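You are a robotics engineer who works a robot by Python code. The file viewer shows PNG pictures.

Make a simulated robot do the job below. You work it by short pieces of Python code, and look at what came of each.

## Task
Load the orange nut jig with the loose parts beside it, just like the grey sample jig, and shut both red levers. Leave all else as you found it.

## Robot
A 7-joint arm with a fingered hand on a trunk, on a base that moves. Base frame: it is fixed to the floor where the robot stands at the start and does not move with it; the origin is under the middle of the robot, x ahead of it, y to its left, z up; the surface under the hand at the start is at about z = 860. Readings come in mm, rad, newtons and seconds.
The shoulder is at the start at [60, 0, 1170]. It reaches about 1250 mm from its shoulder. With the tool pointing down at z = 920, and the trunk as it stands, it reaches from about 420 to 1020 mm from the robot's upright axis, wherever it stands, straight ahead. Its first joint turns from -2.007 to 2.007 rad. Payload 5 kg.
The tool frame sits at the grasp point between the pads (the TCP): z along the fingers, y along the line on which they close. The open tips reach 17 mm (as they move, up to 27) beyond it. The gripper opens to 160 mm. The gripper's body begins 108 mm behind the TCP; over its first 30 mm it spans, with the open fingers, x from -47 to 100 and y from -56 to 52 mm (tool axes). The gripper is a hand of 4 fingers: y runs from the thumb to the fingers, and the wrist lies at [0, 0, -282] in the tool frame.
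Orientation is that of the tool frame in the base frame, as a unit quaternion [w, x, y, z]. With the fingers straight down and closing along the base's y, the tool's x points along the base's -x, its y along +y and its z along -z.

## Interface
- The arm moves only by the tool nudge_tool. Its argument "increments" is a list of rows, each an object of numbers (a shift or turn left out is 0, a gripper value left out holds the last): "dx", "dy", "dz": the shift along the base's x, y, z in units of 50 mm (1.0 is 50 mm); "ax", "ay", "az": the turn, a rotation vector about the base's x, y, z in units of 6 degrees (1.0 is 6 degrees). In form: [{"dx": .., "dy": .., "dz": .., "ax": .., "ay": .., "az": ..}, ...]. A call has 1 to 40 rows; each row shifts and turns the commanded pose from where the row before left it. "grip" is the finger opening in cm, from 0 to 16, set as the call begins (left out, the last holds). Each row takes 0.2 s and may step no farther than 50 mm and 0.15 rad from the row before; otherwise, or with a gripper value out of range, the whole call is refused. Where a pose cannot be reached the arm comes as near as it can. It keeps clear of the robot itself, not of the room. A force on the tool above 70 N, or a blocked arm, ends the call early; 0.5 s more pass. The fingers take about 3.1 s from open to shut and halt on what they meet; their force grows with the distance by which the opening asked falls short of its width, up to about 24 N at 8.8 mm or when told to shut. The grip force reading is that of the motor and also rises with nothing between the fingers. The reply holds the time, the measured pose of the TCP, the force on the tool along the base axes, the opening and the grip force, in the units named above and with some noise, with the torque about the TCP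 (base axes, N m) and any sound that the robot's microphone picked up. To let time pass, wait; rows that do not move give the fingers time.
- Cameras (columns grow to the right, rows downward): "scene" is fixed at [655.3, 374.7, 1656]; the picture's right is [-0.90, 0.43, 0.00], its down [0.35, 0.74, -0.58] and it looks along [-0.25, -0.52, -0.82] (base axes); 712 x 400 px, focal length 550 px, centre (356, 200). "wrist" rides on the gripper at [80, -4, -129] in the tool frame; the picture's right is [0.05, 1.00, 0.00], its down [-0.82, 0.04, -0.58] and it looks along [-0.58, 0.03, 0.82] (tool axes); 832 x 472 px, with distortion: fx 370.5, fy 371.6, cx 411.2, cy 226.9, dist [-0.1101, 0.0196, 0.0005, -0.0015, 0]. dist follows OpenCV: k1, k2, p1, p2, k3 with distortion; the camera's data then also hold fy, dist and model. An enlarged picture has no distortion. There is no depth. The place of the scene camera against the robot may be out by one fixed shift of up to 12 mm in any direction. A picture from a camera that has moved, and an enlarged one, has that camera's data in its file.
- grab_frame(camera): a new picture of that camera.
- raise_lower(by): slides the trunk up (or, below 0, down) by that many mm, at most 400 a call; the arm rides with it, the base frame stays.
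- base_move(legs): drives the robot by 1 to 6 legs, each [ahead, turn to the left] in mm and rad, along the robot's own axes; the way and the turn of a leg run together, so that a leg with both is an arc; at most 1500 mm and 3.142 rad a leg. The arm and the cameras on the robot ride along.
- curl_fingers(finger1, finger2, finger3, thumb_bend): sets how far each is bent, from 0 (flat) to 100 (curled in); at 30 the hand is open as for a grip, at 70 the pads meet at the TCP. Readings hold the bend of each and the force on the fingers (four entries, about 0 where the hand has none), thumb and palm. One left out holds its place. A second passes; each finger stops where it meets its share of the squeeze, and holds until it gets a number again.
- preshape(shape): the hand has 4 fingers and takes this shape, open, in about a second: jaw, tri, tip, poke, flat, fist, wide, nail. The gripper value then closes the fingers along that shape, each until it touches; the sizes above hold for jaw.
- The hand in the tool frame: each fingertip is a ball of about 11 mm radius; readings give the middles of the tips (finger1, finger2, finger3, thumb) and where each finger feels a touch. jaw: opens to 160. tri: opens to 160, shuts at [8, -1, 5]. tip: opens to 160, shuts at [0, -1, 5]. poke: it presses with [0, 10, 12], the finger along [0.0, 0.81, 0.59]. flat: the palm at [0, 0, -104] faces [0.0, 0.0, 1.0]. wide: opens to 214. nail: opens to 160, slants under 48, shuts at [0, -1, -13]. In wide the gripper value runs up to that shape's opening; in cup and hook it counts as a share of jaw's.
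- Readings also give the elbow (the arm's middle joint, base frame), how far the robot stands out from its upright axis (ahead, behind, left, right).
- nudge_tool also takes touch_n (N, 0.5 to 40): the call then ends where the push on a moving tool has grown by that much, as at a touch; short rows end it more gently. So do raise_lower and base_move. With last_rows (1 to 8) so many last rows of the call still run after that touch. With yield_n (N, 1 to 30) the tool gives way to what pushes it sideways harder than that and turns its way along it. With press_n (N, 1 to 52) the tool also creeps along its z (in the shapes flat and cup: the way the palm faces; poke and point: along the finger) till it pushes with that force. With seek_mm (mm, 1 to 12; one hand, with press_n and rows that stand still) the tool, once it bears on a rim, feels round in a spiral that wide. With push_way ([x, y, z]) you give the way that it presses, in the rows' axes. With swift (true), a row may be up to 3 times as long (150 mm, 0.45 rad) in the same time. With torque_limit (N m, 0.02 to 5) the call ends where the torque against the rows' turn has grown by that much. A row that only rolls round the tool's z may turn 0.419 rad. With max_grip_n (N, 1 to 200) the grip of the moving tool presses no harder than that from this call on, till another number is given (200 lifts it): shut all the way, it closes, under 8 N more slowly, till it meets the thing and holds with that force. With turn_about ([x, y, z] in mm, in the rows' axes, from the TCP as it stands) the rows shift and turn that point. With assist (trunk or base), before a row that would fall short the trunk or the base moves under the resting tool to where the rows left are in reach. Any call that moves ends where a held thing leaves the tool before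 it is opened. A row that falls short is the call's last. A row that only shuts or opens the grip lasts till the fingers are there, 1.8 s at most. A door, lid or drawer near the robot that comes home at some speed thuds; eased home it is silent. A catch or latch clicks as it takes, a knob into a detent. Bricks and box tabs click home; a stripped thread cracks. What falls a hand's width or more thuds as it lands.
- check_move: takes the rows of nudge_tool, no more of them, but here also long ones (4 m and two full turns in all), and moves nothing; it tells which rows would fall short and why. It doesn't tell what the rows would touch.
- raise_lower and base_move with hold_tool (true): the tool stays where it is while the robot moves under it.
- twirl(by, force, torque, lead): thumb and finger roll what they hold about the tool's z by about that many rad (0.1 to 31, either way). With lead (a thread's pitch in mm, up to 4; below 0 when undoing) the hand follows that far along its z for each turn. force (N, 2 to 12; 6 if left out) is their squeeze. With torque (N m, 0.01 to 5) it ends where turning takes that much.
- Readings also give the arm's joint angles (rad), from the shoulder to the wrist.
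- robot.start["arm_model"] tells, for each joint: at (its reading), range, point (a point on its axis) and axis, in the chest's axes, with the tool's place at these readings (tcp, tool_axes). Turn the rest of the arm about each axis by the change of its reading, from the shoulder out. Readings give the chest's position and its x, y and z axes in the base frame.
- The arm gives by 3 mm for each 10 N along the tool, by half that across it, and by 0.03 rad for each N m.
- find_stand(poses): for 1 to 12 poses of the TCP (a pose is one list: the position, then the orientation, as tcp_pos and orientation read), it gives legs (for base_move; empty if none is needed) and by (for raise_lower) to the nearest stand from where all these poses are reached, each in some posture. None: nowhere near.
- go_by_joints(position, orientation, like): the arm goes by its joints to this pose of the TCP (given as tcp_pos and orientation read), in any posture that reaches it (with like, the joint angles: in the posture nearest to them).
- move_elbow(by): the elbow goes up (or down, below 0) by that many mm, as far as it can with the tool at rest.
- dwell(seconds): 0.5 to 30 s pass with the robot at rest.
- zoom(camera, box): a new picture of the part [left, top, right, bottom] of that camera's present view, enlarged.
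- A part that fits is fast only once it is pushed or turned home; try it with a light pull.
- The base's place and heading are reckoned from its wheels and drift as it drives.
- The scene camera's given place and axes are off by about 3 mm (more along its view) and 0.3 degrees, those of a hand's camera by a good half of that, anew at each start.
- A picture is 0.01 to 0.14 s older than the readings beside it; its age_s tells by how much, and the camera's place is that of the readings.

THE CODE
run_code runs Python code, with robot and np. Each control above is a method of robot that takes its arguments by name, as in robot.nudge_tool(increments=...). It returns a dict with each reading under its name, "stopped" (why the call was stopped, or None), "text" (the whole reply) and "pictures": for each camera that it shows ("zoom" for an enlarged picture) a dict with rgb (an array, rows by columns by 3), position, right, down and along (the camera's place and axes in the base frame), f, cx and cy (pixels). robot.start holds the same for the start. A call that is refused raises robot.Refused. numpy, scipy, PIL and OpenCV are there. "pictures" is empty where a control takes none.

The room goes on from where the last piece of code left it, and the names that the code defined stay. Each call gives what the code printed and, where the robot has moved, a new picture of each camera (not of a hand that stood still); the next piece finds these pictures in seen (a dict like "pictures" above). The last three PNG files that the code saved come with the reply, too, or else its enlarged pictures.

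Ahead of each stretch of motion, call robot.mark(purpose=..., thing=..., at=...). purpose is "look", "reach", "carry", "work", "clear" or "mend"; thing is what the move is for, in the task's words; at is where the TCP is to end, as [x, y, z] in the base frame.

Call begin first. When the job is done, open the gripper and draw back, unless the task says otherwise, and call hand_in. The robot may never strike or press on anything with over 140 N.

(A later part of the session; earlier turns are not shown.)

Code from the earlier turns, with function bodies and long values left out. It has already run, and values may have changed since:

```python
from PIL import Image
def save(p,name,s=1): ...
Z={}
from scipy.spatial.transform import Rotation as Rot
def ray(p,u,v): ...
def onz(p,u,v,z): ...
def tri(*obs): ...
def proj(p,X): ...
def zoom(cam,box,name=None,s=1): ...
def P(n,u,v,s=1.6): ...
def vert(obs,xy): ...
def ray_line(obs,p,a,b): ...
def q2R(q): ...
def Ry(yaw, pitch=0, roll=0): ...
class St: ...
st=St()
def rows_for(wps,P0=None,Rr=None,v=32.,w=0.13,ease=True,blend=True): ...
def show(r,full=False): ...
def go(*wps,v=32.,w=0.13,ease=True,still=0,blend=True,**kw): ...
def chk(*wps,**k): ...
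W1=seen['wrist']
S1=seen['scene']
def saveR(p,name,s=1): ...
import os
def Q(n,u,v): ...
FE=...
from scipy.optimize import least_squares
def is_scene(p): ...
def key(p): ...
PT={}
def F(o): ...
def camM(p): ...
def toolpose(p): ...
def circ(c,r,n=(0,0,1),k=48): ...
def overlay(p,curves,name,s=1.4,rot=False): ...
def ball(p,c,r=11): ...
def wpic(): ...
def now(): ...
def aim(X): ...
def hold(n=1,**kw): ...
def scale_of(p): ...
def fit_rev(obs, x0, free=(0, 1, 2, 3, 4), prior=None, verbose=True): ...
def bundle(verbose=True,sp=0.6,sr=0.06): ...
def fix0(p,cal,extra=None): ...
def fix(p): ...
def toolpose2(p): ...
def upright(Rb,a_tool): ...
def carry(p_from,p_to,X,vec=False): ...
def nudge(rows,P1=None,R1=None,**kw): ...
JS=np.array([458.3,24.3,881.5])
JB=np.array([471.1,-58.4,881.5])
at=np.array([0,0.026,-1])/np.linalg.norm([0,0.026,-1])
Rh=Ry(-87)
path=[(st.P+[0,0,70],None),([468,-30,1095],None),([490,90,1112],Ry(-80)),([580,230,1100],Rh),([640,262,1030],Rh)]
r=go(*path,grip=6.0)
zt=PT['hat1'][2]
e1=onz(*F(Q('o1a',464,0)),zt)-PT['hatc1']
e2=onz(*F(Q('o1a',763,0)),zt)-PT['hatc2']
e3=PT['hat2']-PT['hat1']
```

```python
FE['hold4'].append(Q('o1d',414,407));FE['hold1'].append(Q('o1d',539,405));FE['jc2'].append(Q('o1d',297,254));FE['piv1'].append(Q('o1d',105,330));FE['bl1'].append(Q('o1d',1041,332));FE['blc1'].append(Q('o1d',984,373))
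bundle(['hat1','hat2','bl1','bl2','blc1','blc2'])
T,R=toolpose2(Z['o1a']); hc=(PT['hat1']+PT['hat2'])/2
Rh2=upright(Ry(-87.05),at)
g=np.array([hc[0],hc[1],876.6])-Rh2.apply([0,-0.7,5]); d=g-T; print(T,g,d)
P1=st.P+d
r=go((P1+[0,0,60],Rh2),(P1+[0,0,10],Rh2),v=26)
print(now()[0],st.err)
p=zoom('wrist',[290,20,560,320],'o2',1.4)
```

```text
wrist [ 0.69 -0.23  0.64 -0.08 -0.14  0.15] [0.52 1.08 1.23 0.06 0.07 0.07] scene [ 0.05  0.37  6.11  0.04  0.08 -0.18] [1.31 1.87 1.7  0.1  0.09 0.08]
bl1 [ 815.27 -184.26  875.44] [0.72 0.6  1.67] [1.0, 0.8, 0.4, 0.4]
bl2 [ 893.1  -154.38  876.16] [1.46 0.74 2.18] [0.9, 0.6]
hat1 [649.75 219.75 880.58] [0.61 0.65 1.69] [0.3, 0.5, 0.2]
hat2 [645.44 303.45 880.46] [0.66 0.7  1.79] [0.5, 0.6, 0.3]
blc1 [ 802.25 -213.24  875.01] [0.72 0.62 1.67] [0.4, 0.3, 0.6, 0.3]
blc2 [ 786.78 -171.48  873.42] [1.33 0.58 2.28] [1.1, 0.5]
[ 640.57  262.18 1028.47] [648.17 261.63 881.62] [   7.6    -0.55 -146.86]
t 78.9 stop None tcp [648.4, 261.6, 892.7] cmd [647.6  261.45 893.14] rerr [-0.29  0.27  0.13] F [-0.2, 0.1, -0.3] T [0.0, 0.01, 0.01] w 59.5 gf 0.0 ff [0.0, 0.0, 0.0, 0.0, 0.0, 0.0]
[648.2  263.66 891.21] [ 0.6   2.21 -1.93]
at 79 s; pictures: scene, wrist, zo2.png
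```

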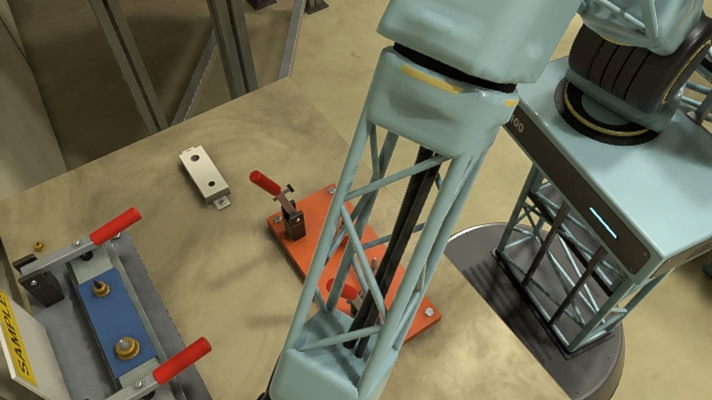

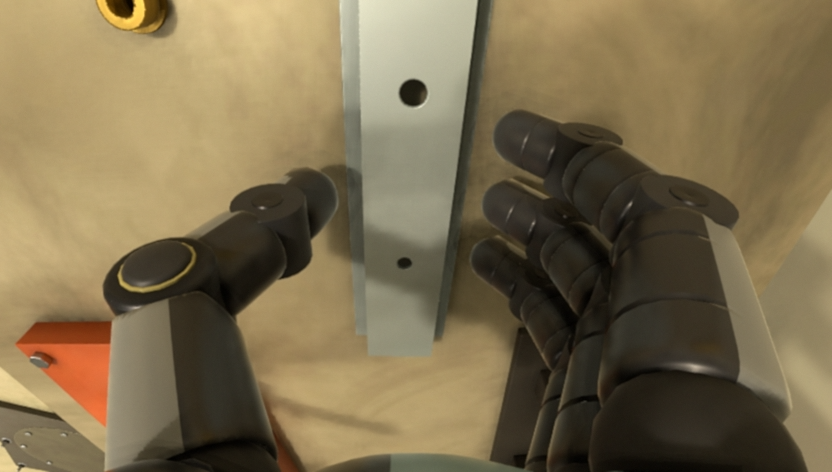

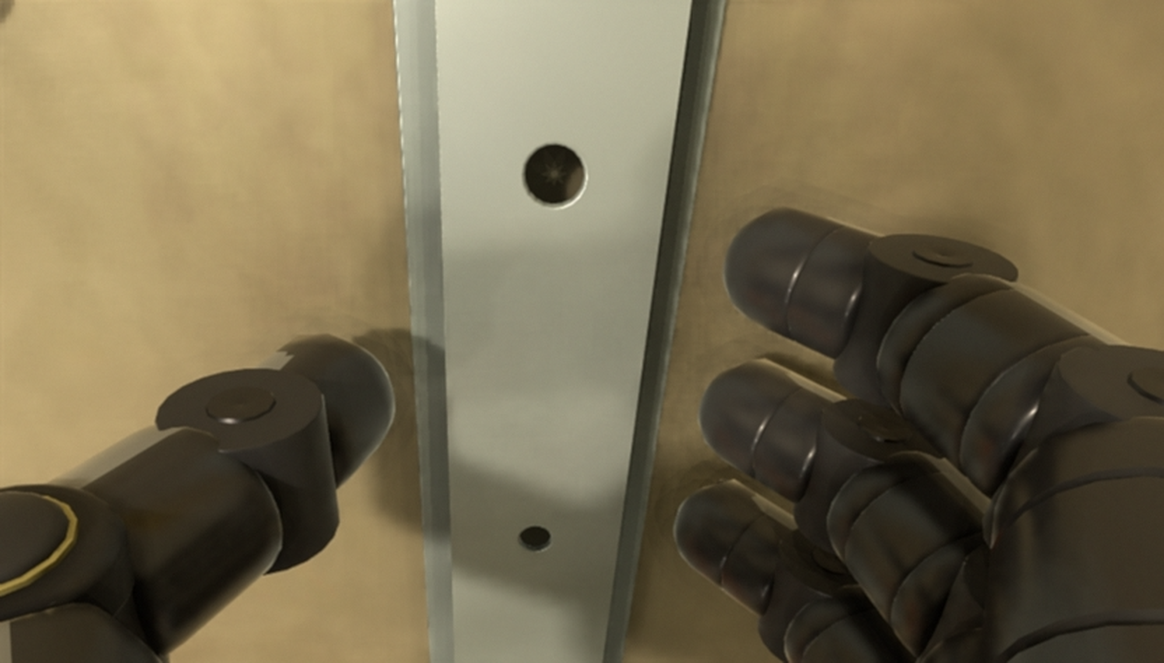

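```python
p=zoom('wrist',[70,0,200,60],'o2n',1.4)
p=zoom('wrist',[340,240,480,370],'o2b',1.4)
```

```text
at 79 s; pictures: zo2n.png, zo2b.png
```

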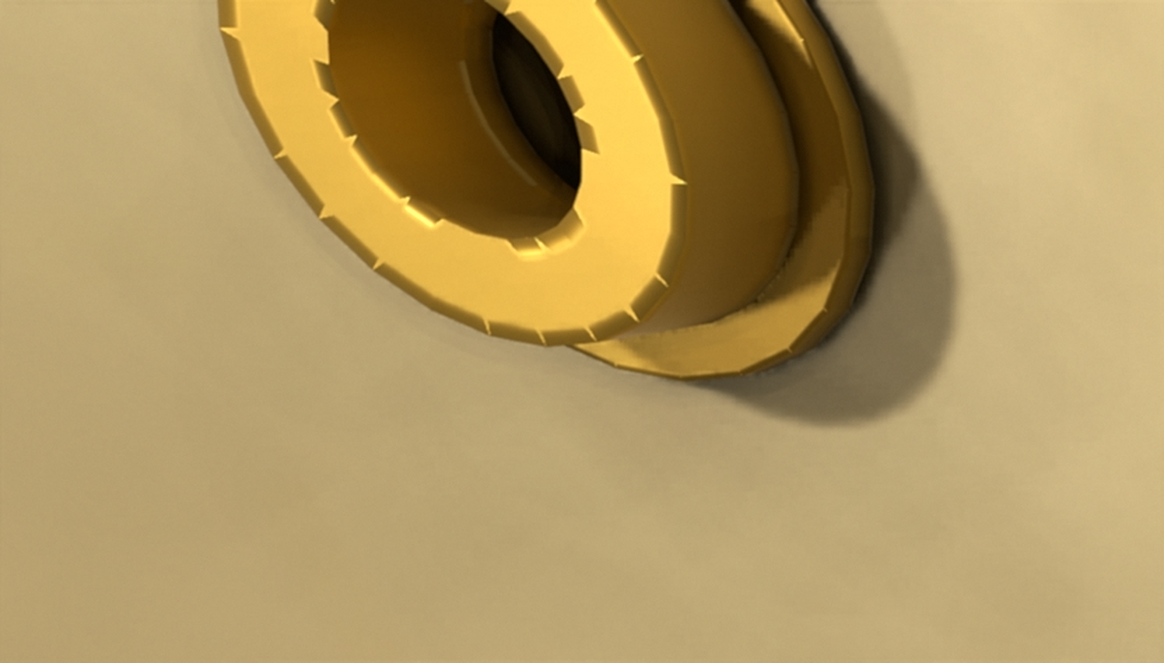

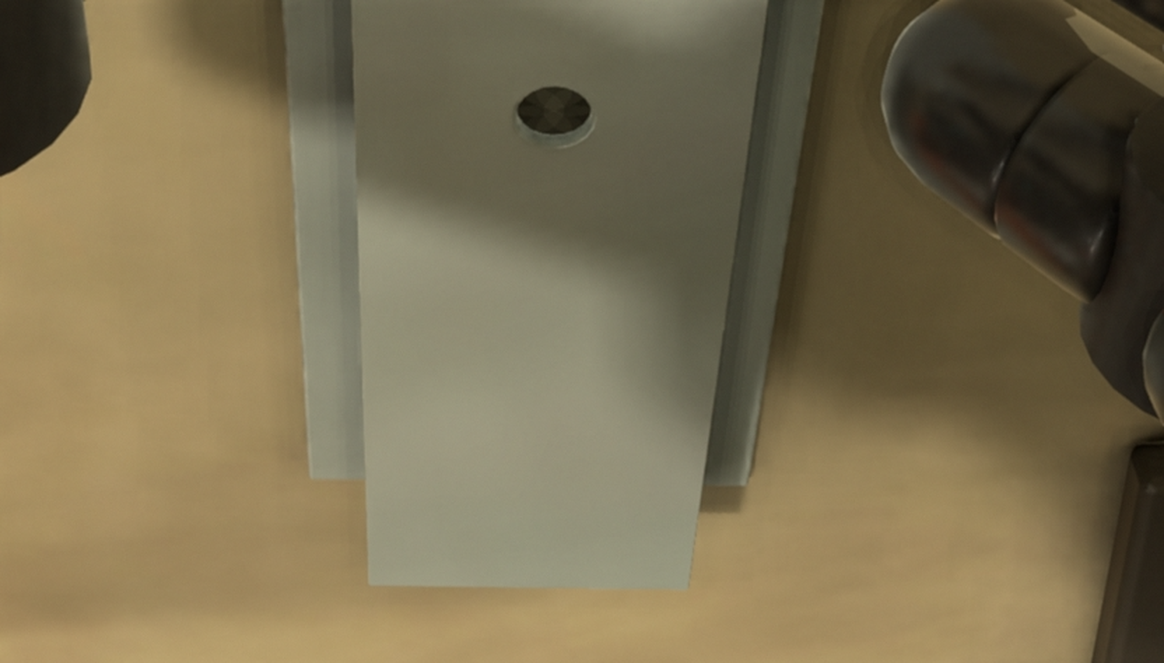

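```python
FE['hat1'].append(Q('o2b',555,117)); FE['hat2'].append(Q('o2',555.5,176))
FE['hatc1'].append(Q('o2b',369,584));FE['hatc2'].append(Q('o2b',689,589));FE['hatf1'].append(Q('o2b',310,478));FE['hatf2'].append(Q('o2b',746,485))
bundle(['hat1','hat2','hatc1','hatc2','hatf1','hatf2'])
T,R=toolpose2(Z['o2']); hc=(PT['hat1']+PT['hat2'])/2
print('holes in tool',R.inv().apply(PT['hat1']-T),R.inv().apply(PT['hat2']-T))
zf=(PT['hatf1'][2]+PT['hatf2'][2])/2
g=np.array([hc[0],hc[1],zf+12.6])-R.apply([0,-0.7,5]); d=g-T; print(T,g,d)
r=go((st.P+[d[0]*0.7,d[1]*0.7,d[2]],None),v=4,ease=False,touch_n=4)
r=hold(1,grip=0,max_grip_n=18); print(r['fingertips'],r['touch'])
p=zoom('wrist',[290,60,560,340],'o3',1.4)
```

```text
wrist [ 0.72 -0.15  0.54 -0.09 -0.16  0.15] [0.52 1.07 1.23 0.06 0.07 0.06] scene [ 0.1   0.6   5.65  0.06  0.08 -0.18] [1.27 1.85 1.68 0.1  0.08 0.08]
hat1 [649.99 220.14 879.8 ] [0.55 0.64 1.63] [0.1, 0.7, 0.7, 0.5]
hat2 [645.69 304.05 879.74] [0.59 0.67 1.74] [0.6, 0.7, 0.1, 0.5]
hatc1 [634.06 141.09 879.22] [0.54 0.67 1.62] [0.2, 0.3, 0.3]
hatc2 [673.74 143.89 879.84] [0.53 0.63 1.61] [0.4, 0.4, 0.4, 0.4]
hatf1 [625.13 140.83 863.49] [0.54 0.67 1.63] [0.5, 0.2, 0.1]
hatf2 [682.51 144.07 863.73] [0.54 0.67 1.63] [1.9, 1.3, 0.9, 0.4]
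holes in tool [-42.64  -0.55  12.17] [41.38 -0.29 11.88]
[647.98 262.78 891.8 ] [648.44 262.15 881.22] [  0.45  -0.63 -10.58]
t 79.8 stop None tcp [648.3, 263.1, 882.0] cmd [647.92 261.01 882.57] rerr [-0.29  0.1   0.13] F [0.1, -0.3, -1.2] T [-0.04, -0.02, 0.0] w 59.5 gf 0.0 ff [0.1, 0.0, 0.1, 0.0, 0.0, 0.0]
t 81.3 stop None tcp [646.7, 262.1, 881.3] cmd [647.92 261.01 882.57] rerr [-0.29  0.1   0.13] F [-0.7, -0.7, -0.8] T [-0.01, -0.02, 0.01] w 34.6 gf 17.8 ff [2.9, 2.6, 3.0, 0.1, 9.4, 0.0]
[[30.0, 28.9, 6.2], [0.2, 28.3, 5.9], [-29.6, 27.3, 6.8], [-0.1, -31.5, 3.7]] [[29.8, 19.0, 6.2], [-0.4, 19.7, 6.5], [-29.7, 19.0, 5.9], [-0.6, -20.7, 4.7]]
at 81 s; pictures: scene, wrist, zo3.png
```

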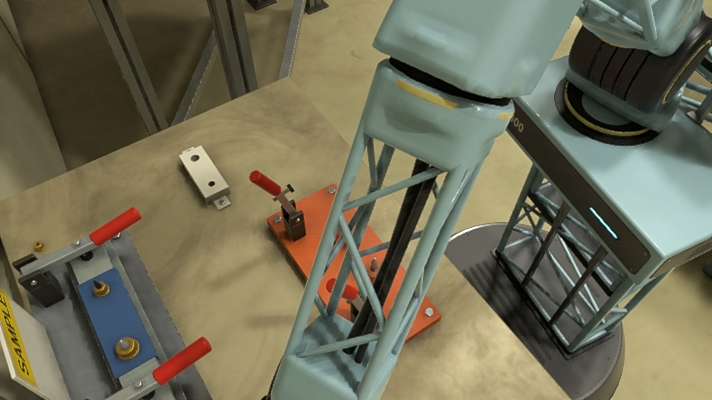

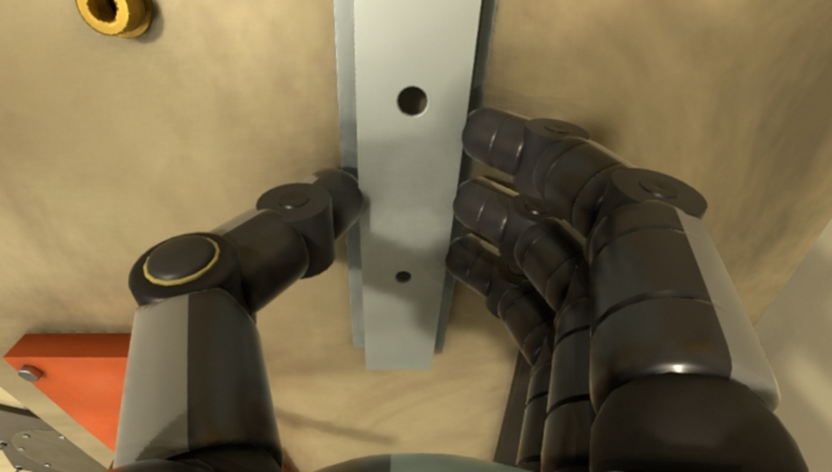

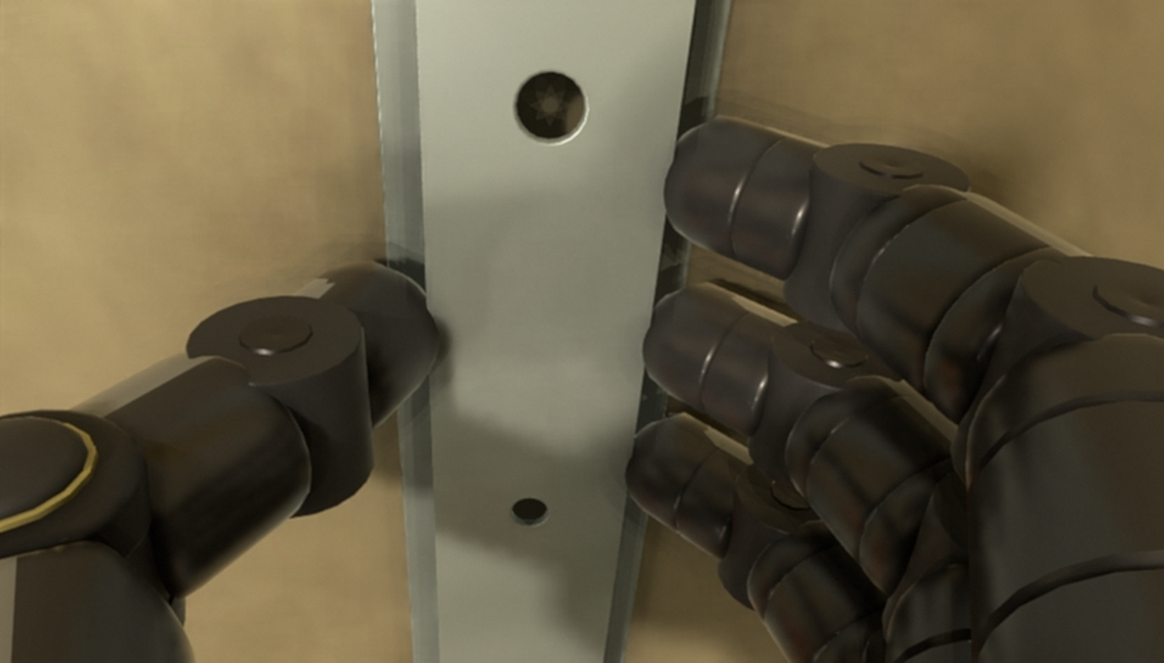

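```python
robot.mark(purpose='carry',thing='silver channel',at=[465,-17,919])
r=go((st.P+[0,0,15],None),(st.P+[-6,0,50],None),v=10); print(r['fingertips'],r['touch'])
p=zoom('wrist',[290,60,560,340],'o4',1.4)
p=zoom('wrist',[340,250,480,380],'o4b',1.4)
```

```text
t 83.4 stop None tcp [641.6, 262.0, 931.2] cmd [641.92 261.01 932.57] rerr [-0.29  0.1   0.13] F [0.3, -0.3, -3.7] T [0.0, 0.0, 0.01] w 34.7 gf 18.6 ff [6.1, 5.2, 6.2, 0.0, 17.4, 0.1]
[[29.0, 27.9, 5.2], [0.2, 28.3, 5.9], [-29.6, 27.3, 6.1], [-0.5, -29.9, 4.1]] [[29.9, 19.6, 5.9], [-0.2, 18.1, 6.0], [-29.8, 18.0, 6.2], [0.1, -20.4, 3.3]]
at 83 s; pictures: scene, wrist, zo4.png, zo4b.png
```

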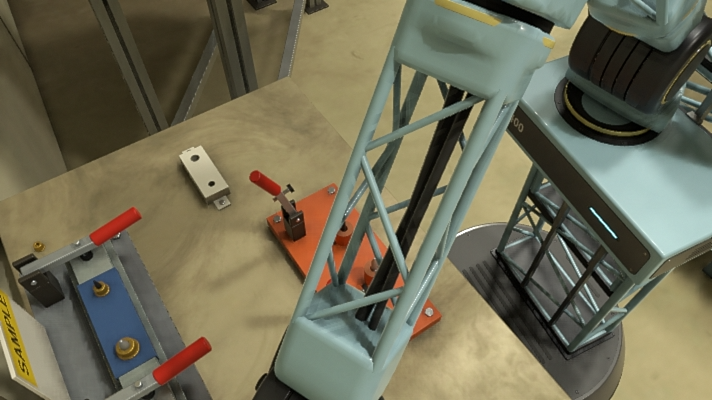

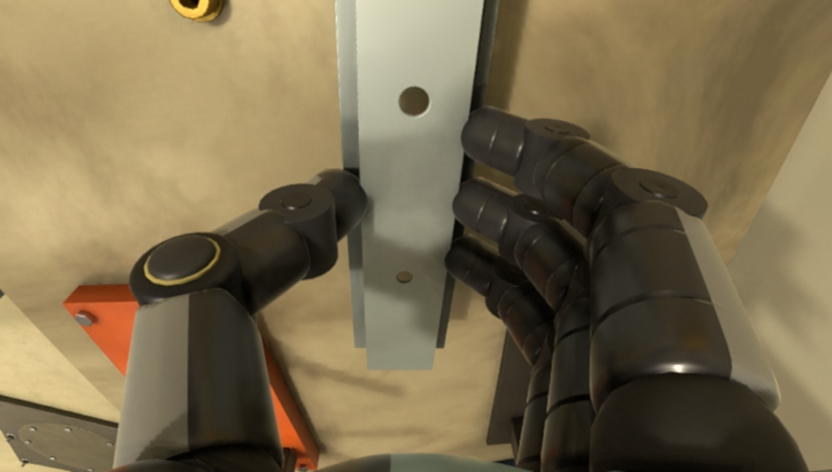

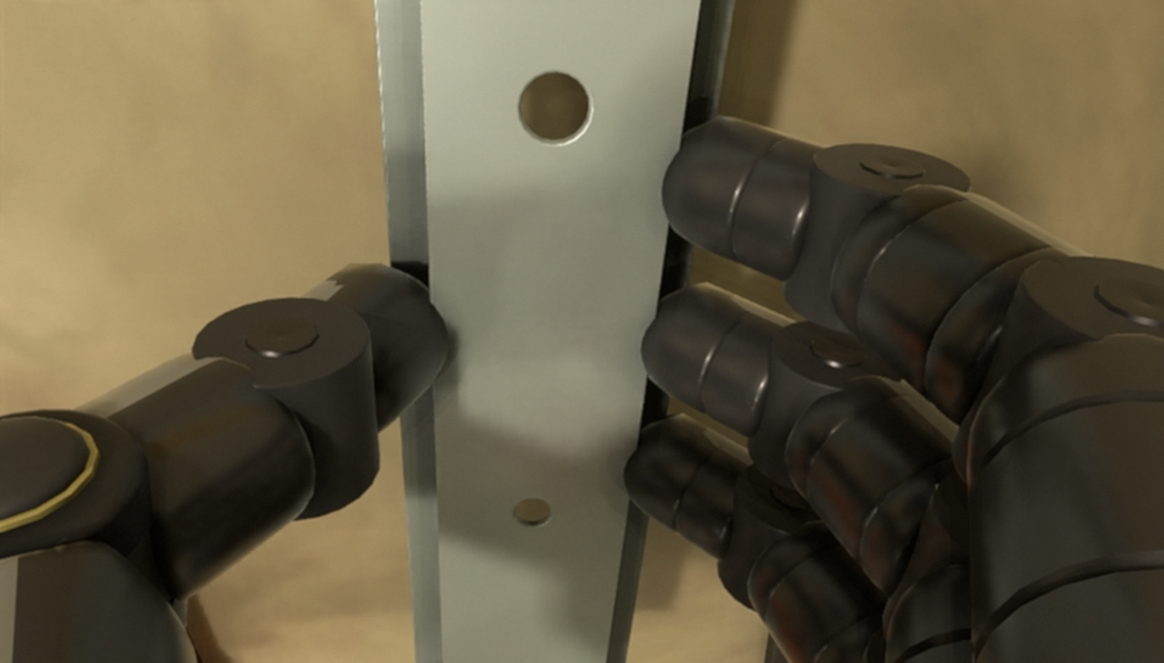

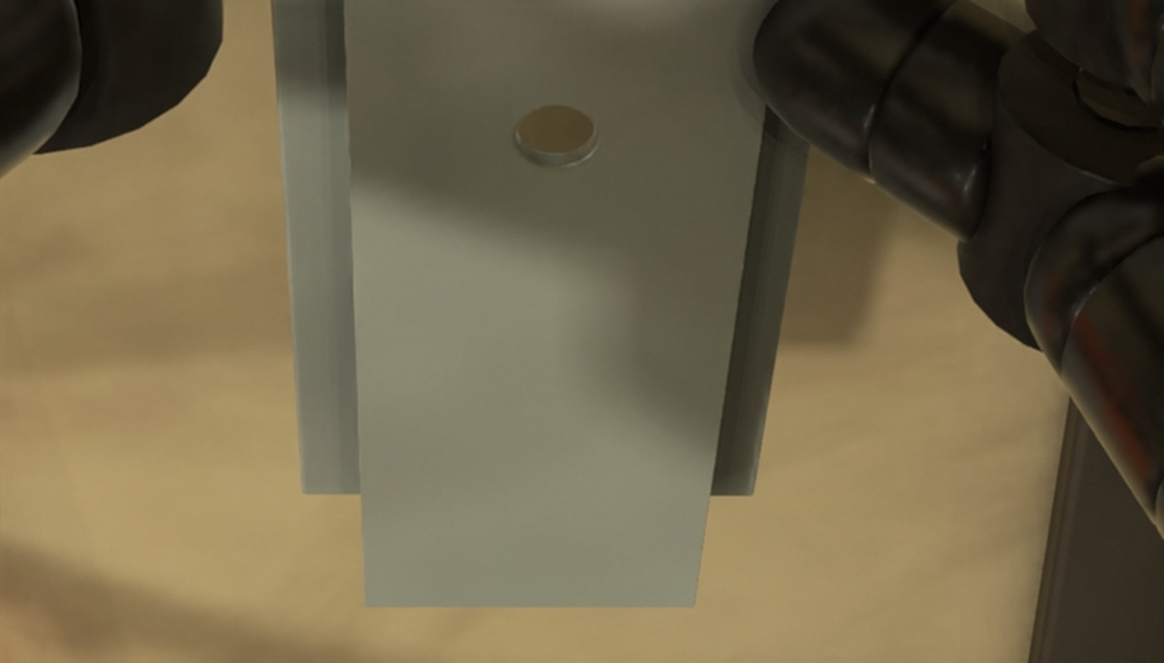

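```python
def fit_rigid(model,obs,P0,Rr,prior=None):
    def res(x):
        R=Rot.from_rotvec(np.radians(x[3:]))*Rr; out=[]
        for k,(p,u,v) in obs: out+=list(proj(fix(p),x[:3]+R.apply(model[k]))-(u,v))
        if prior is not None: out+=list((x-np.r_[P0,0,0,0])/np.array(prior))
        return np.array(out)
    s=least_squares(res,np.r_[P0,0,0,0]); print('rigid',s.x,'res',s.fun); return s.x[:3],Rot.from_rotvec(np.radians(s.x[3:]))*Rr
e=PT['hat2']-PT['hat1']; Rhat0=Rot.from_euler('z',np.arctan2(e[1],e[0]))
HM={k:Rhat0.inv().apply(PT[k]-hc) for k in ('hat1','hat2','hatc1','hatc2','hatf1','hatf2')}; print(HM)
T,R=toolpose2(Z['o4'])
ob=[('hat1',Q('o4b',556,135.5)),('hat2',Q('o4',555.5,108.5)),('hatc1',Q('o4b',365,606)),('hatc2',Q('o4b',695,606)),('hatf1',Q('o4b',302,493)),('hatf2',Q('o4b',753,495))]
Ph,Rhat=fit_rigid(HM,ob,T+[0,0,-1.5],Rhat0,prior=[5,5,5,3,3,3])
hP=R.inv().apply(Ph-T); hR=R.inv()*Rhat; print(hP)
JC=(JB+JS)/2; e=JS-JB; JA=np.arctan2(e[1],e[0]); RJ=Rot.from_euler('z',JA); print(np.degrees(JA),JC)
U=RJ.apply([1,0,0]); N=RJ.apply([0,-1,0])
Rt=RJ*hR.inv(); print(np.degrees((Rt*Ry(-81.2).inv()).as_rotvec()))
tg=np.array([JC[0],JC[1],972])-Rt.apply(hP); print(tg)
for nm,o in (('pad2',[F(Q('k4c',405,325)),F(P('cl2',711,181))]),): 
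    X=tri(*o)[0]; print(nm,X,np.dot(X-JC,N),np.dot(X-JC,U))
for k in ('piv1','piv2','lev1'): print(k,np.dot(PT[k]-JC,N),np.dot(PT[k]-JC,U),PT[k][2])
```

```text
{'hat1': array([-42.01,   0.  ,   0.03]), 'hat2': array([42.01, -0.  , -0.03]), 'hatc1': array([-120.14,   19.96,   -0.54]), 'hatc2': array([-119.37,  -19.82,    0.07]), 'hatf1': array([-119.94,   28.89,  -16.28]), 'hatf2': array([-119.65,  -28.58,  -16.04])}
rigid [640.26 262.2  929.7   -0.05   0.58  -0.01] res [ 0.3   0.38 -0.22 -0.57  0.23 -0.33 -0.37  0.21  0.58  0.22 -0.65 -0.12
 -0.01 -0.15 -0.13 -0.02  0.19 -0.  ]
[-0.74 -0.14  2.15]
98.79821619527911 [464.7  -17.05 881.5 ]
[ 0.08 -1.89  0.14]
[464.66 -16.3  974.15]
pad2 [ 501.19   87.93 1000.87] 52.12314201407711 98.16725601350154
piv1 57.645340334604484 -80.75202763335679 940.072613725469
piv2 58.01380577077085 115.5443359903763 939.8805322521682
lev1 103.50313621701208 -98.05691282944743 1065.0034296704832
at 83 s; pictures: none, as the robot has not moved
```

```python
path=[([628,259,990],None),([600,255,1055],None),([550,222,1110],None),([480,90,1114],Rt),([456,-12,1098],Rt),([455,-18.5,1020],Rt),(tg+[0,-1,8],Rt),(tg+[0,-1,-6],Rt)]
chk(*path,v=28)
r=go(*path,v=28); print(r['fingertips'],r['touch'])
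print(now()[0],st.err)
p=zoom('wrist',[290,60,560,340],'o5',1.4)
p=zoom('scene',[290,170,440,330],'o5s',1.6)
```

```text
24 every row is in reach
fingertips at the last pose, as now bent (base frame): [[488.0, 17.0, 962.0], [492.0, -12.0, 962.0], [497.0, -42.0, 962.0], [435.0, -21.0, 962.0]]
t 88.6 stop None tcp [464.8, -17.3, 969.2] cmd [464.66 -17.3  968.15] rerr [-0.19  0.18 -0.02] F [0.3, -0.6, -2.5] T [-0.02, 0.01, 0.06] w 34.8 gf 18.2 ff [5.4, 5.3, 5.4, 0.0, 16.2, 0.0]
[[29.0, 27.9, 5.2], [0.2, 28.3, 5.9], [-29.6, 27.3, 6.1], [-0.5, -29.9, 4.1]] [[29.1, 18.5, 6.7], [0.5, 18.6, 6.0], [-30.4, 18.5, 6.7], [0.5, -20.4, 5.0]]
[464.89 -17.96 966.95] [ 0.23 -0.66 -1.2 ]
at 89 s; pictures: scene, wrist, zo5.png, zo5s.png
```

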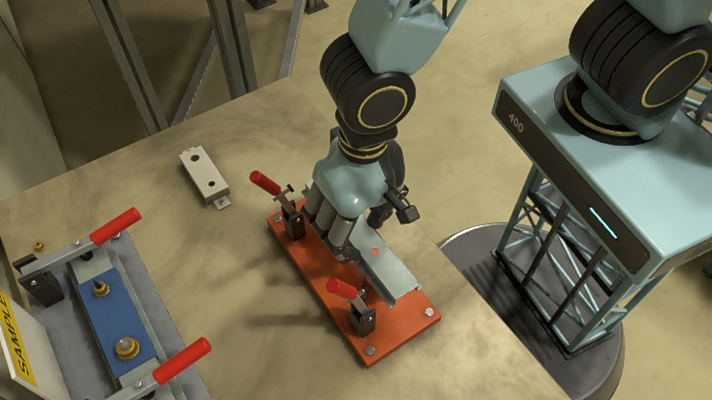

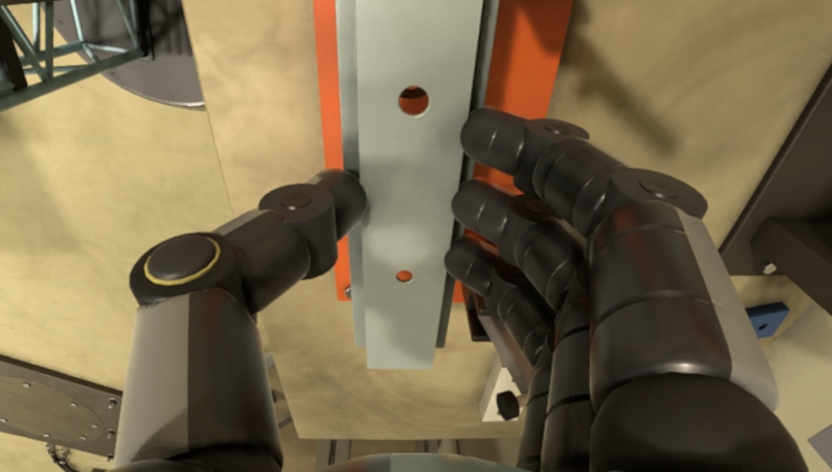

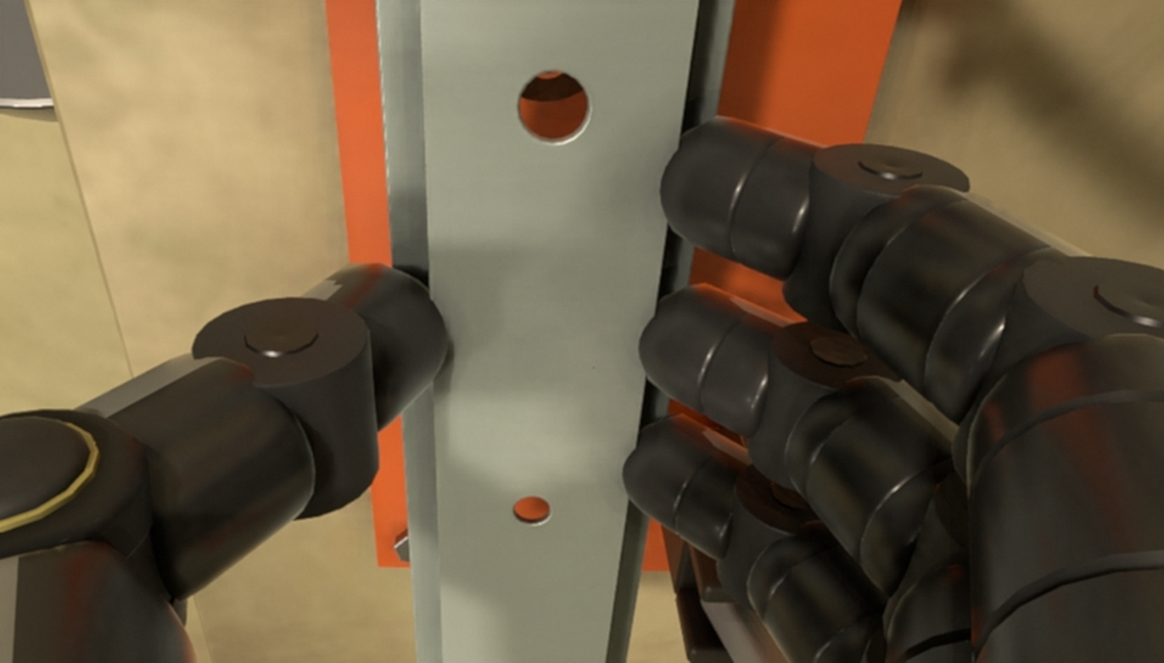

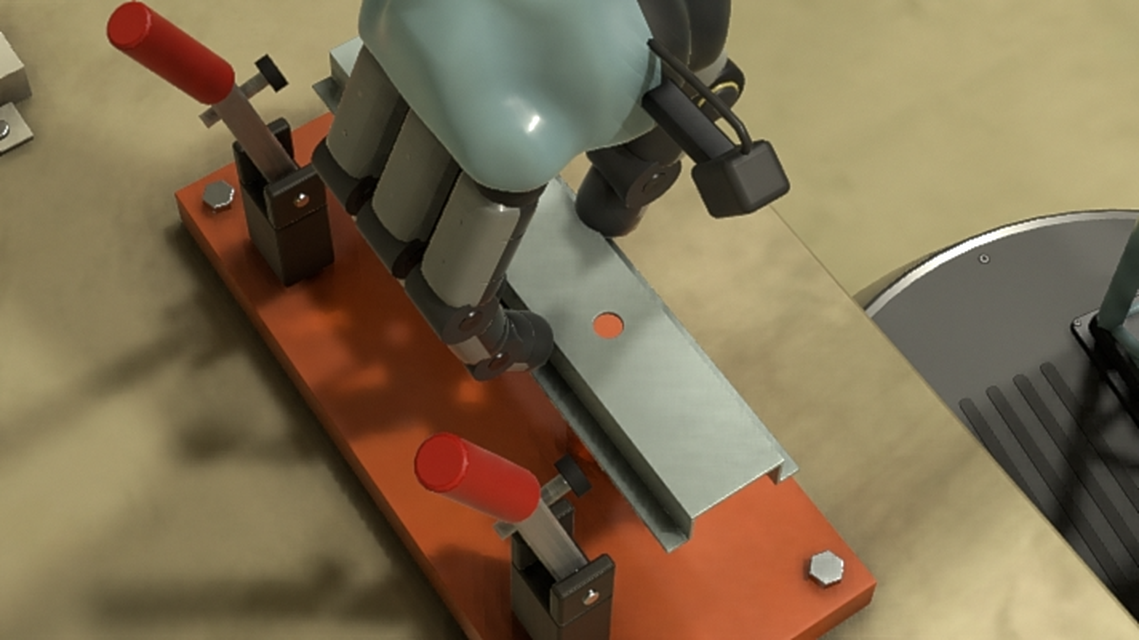

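```python
FE['jc'].append(Q('o5',377,566))
p=zoom('wrist',[340,250,530,430],'o5b',1.4)
p=zoom('scene',[350,235,440,315],'o5t',1.6)
p=zoom('wrist',[730,240,832,350],'o5c',1.4)
```

```text
at 89 s; pictures: zo5b.png, zo5t.png, zo5c.png
```

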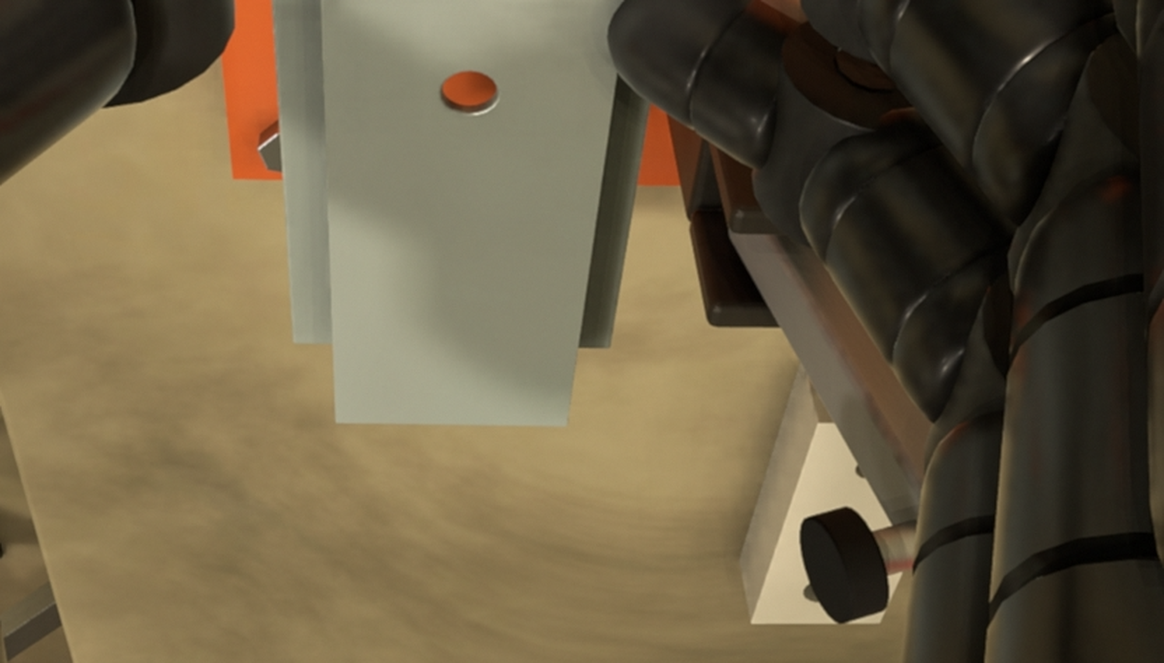

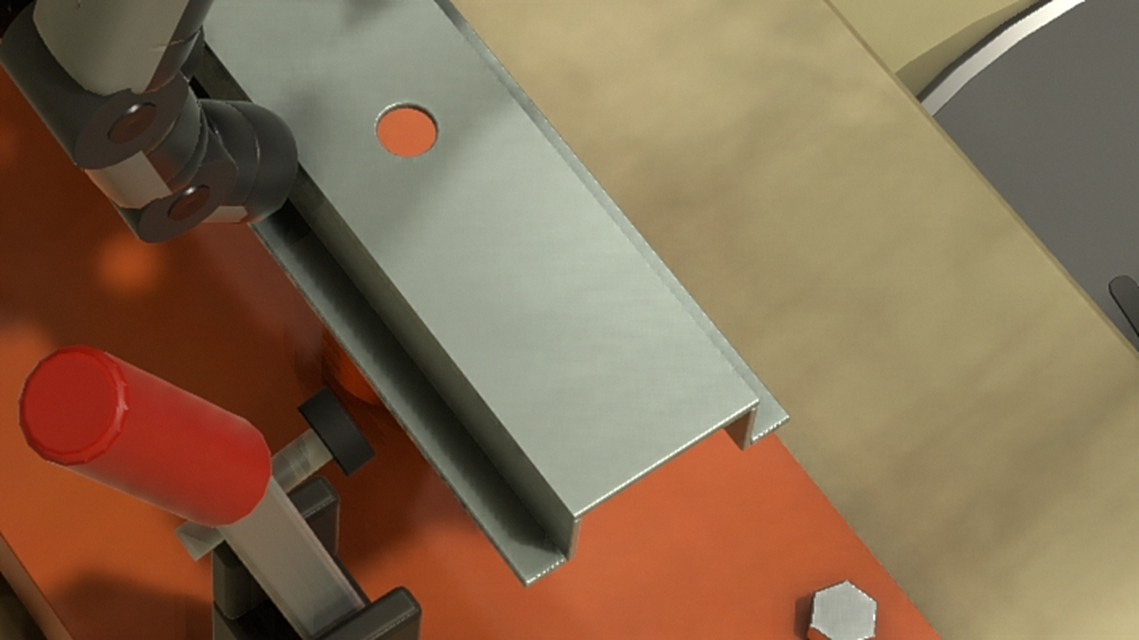

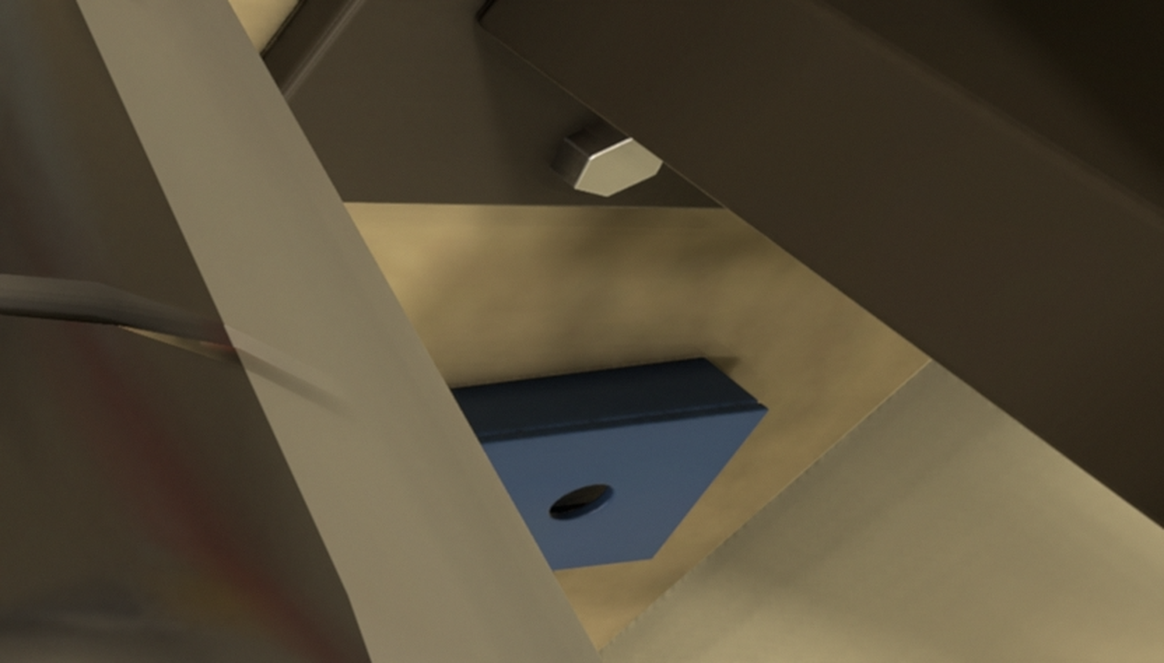

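```python
FE['jc'][-1]=Q('o5b',233,178); FE['hold4'].append(Q('o5b',818,423)); FE['hold3'].append(Q('o5b',751,623)); FE['bl2'].append(Q('o5c',581,502))
FE['blc3']=[Q('w1b',637,576),(Z['e'],444,351),Q('o5c',652,558)]
FE['blc4']=[Q('w1b',804,541),Q('o5c',767,409)]
FE['th2']=[Q('o5',554.5,107.5),P('o5t',406,129.5)]
bundle(['jc','th2','bl1','bl2','blc3','blc4','jb','scol'])
HM.update(e1=np.array([120,19.9,-0.2]),e2=np.array([120,-19.9,-0.2]),f1=np.array([120,28.8,-16.1]),f2=np.array([120,-28.8,-16.1]))
ob=[('hat1',Q('o5b',469,93)),('hat2',Q('o5',554.5,107.5)),('hatc1',Q('o5b',336,422)),('hatc2',Q('o5b',567,426)),('hatf1',Q('o5b',294,343)),('hatf2',Q('o5b',610,348)),
 ('hat2',P('o5t',406,129.5)),('e1',P('o5t',758,401)),('e2',P('o5t',575,516)),('f1',P('o5t',789,417)),('f2',P('o5t',526,582))]
Ph,Rhat=fit_rigid(HM,ob,np.array([JC[0],JC[1],965]),RJ,prior=[5,5,5,3,3,3])
tipS=onz(*F(P('n1s',664,375)),PT['jb'][2]); tipB=PT['jb']
for k,t in (('hat1',tipB),('hat2',tipS)): print(k,Ph+Rhat.apply(HM[k]),t,t-(Ph+Rhat.apply(HM[k])))
```

```text
wrist [ 0.64 -0.19  0.49 -0.09 -0.14  0.14] [0.5  1.07 1.23 0.06 0.06 0.06] scene [ 0.08  0.46  6.04  0.06  0.08 -0.18] [1.25 1.83 1.63 0.1  0.08 0.07]
bl1 [ 815.53 -184.41  875.18] [0.7  0.58 1.65] [0.7, 0.8, 0.5, 0.4]
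bl2 [ 893.68 -154.55  875.56] [1.09 0.68 1.78] [1.0, 0.6, 0.1]
jb [470.99 -58.22 944.45] [0.58 0.67 1.59] [0.6, 1.0, 0.1, 0.6]
jc [ 438.14 -172.05  881.76] [0.64 1.16 1.83] [0.6, 0.2, 0.2, 0.1]
scol [458.42  24.52 885.43] [0.93 0.73 1.87] [0.1, 0.0]
blc3 [ 922.89 -167.22  875.56] [1.2  0.71 1.81] [0.3, 0.3, 0.1]
blc4 [ 906.92 -125.54  875.32] [1.52 0.7  1.87] [0.2, 0.1]
th2 [458.54  23.65 964.29] [0.6  0.84 2.18] [0.6, 0.9]
rigid [464.87 -17.85 964.3    0.08  -0.97   0.02] res [ 0.4  -0.13 -0.7  -0.86 -0.01 -0.09  0.27  0.12 -0.14 -0.3  -0.22  0.37
 -0.38 -0.55  0.62 -0.74 -0.72  0.19 -0.06 -0.44 -0.49  0.7   0.03 -0.16
 -0.14  0.03 -0.32  0.01]
hat1 [471.31 -59.36 964.38] [470.99 -58.22 944.45] [ -0.32   1.15 -19.93]
hat2 [458.44  23.66 964.22] [458.07  25.16 944.45] [ -0.36   1.5  -19.77]
at 89 s; pictures: none, as the robot has not moved
```

```python
robot.mark(purpose='work',thing='silver channel',at=[464,-16,920])
R1=Rot.from_rotvec(np.radians(0.8)*U)*st.R
r=go((st.P+[-0.3,1.2,-10],R1),(st.P+[-0.3,1.2,-49.5],R1),v=4,ease=False,blend=False,touch_n=5)
print(r['fingertips'],r['touch'])
p=zoom('wrist',[290,60,560,340],'o6',1.4)
p=zoom('scene',[290,170,440,330],'o6s',1.6)
```

```text
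t 92.0 stop stopped in row 13: the force on the tool changed by as much as was asked; the commanded pose now lies on the row's line, as far along as the tool got tcp [464.9, -15.7, 921.1] cmd [464.36 -16.1  921.13] rerr [-0.1  -0.13 -0.18] F [-0.6, 0.0, -0.4] T [-0.01, 0.0, -0.03] w 35.2 gf 17.8 ff [5.8, 5.2, 5.8, 0.1, 17.2, 0.0]
[[30.1, 27.2, 5.5], [-0.1, 26.5, 5.8], [-30.5, 27.4, 5.5], [-0.5, -29.9, 4.1]] [[30.1, 19.1, 5.7], [-0.3, 19.1, 6.1], [-30.1, 19.2, 5.6], [-0.5, -20.6, 4.0]]
at 92 s; pictures: scene, wrist, zo6.png, zo6s.png
```

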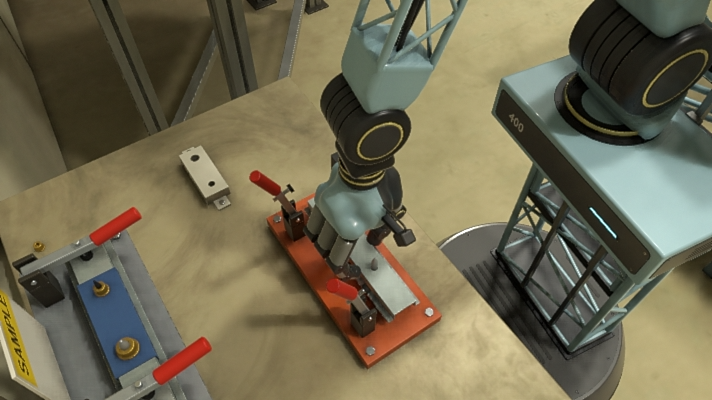

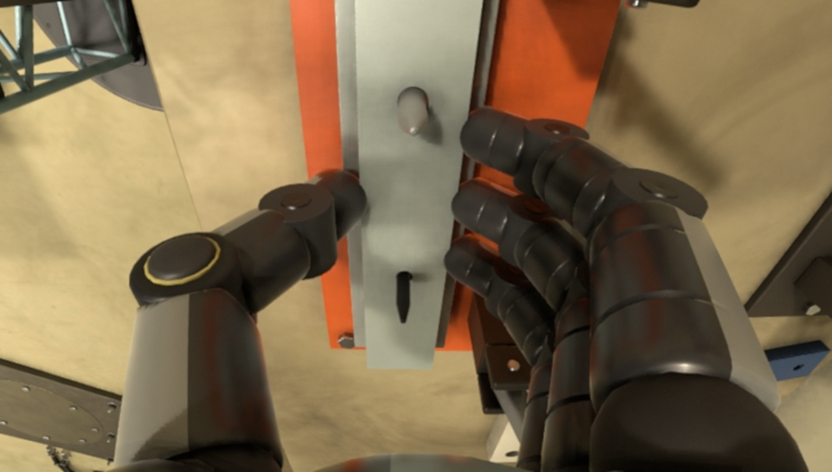

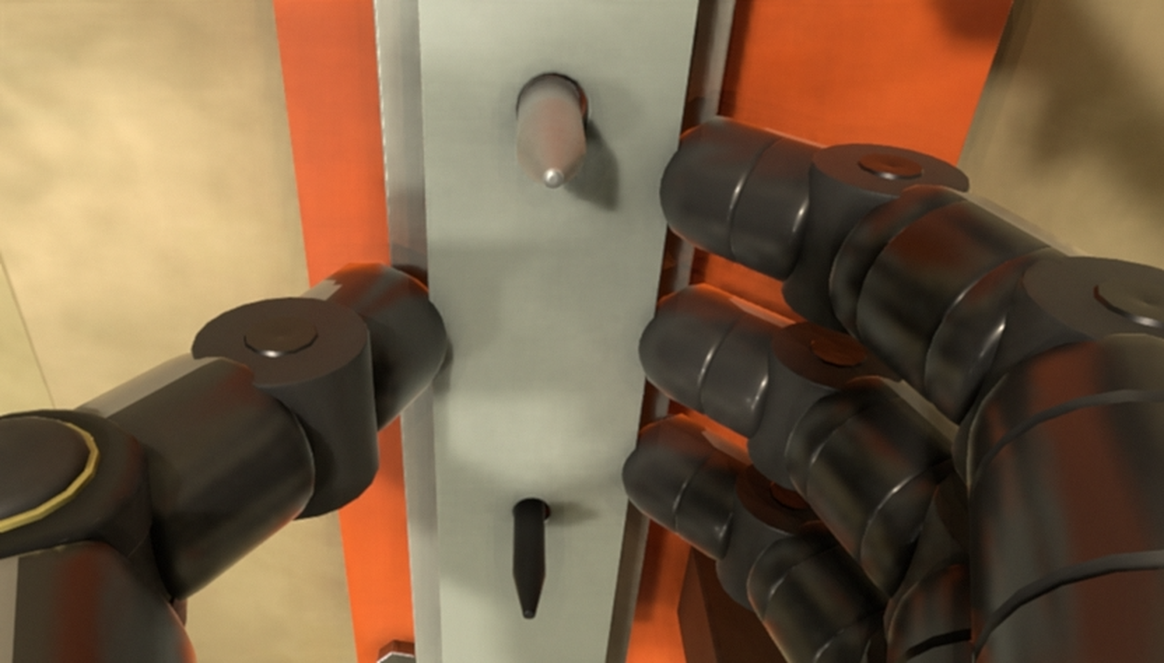

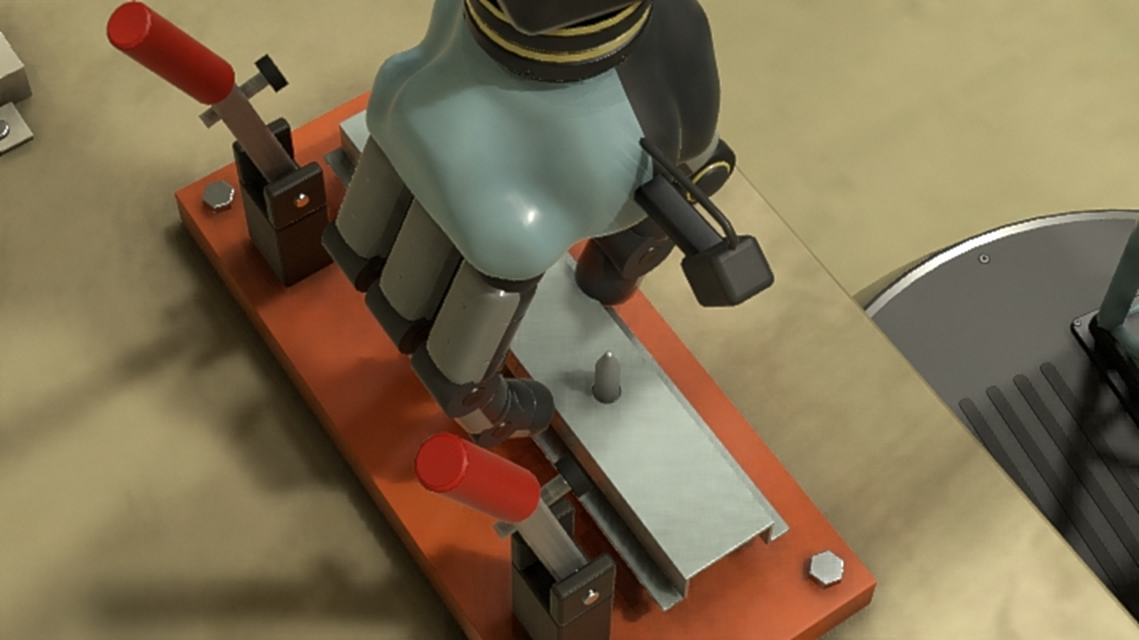

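```python
T,R=now()
p=zoom('scene',[290,120,440,260],'hand')
def tl(pts): return T+R.apply(np.array(pts,float))
cur=[]
for z in (-135,-150):
    cur.append(tl([[47,-57,z],[47,52,z],[-47,52,z],[-47,-57,z],[47,-57,z]]))
cur.append(tl([[0,0,-282],[0,0,0]])); cur.append(tl([[80,-4,-129]]))
overlay(p,cur,'a.png',1.6); os.remove('zhand.png')
T1,R1_=toolpose(W1)
im=S1
def tl1(pts): return T1+R1_.apply(np.array(pts,float))
cur=[tl1([[47,-57,z],[47,52,z],[-47,52,z],[-47,-57,z],[47,-57,z]]) for z in (-135,)]
overlay(S1,cur,'b.png',3); Image.open('b.png').crop((400,0,1100,750)).save('b.png')
```

```text
at 92 s; pictures: a.png, b.png
```

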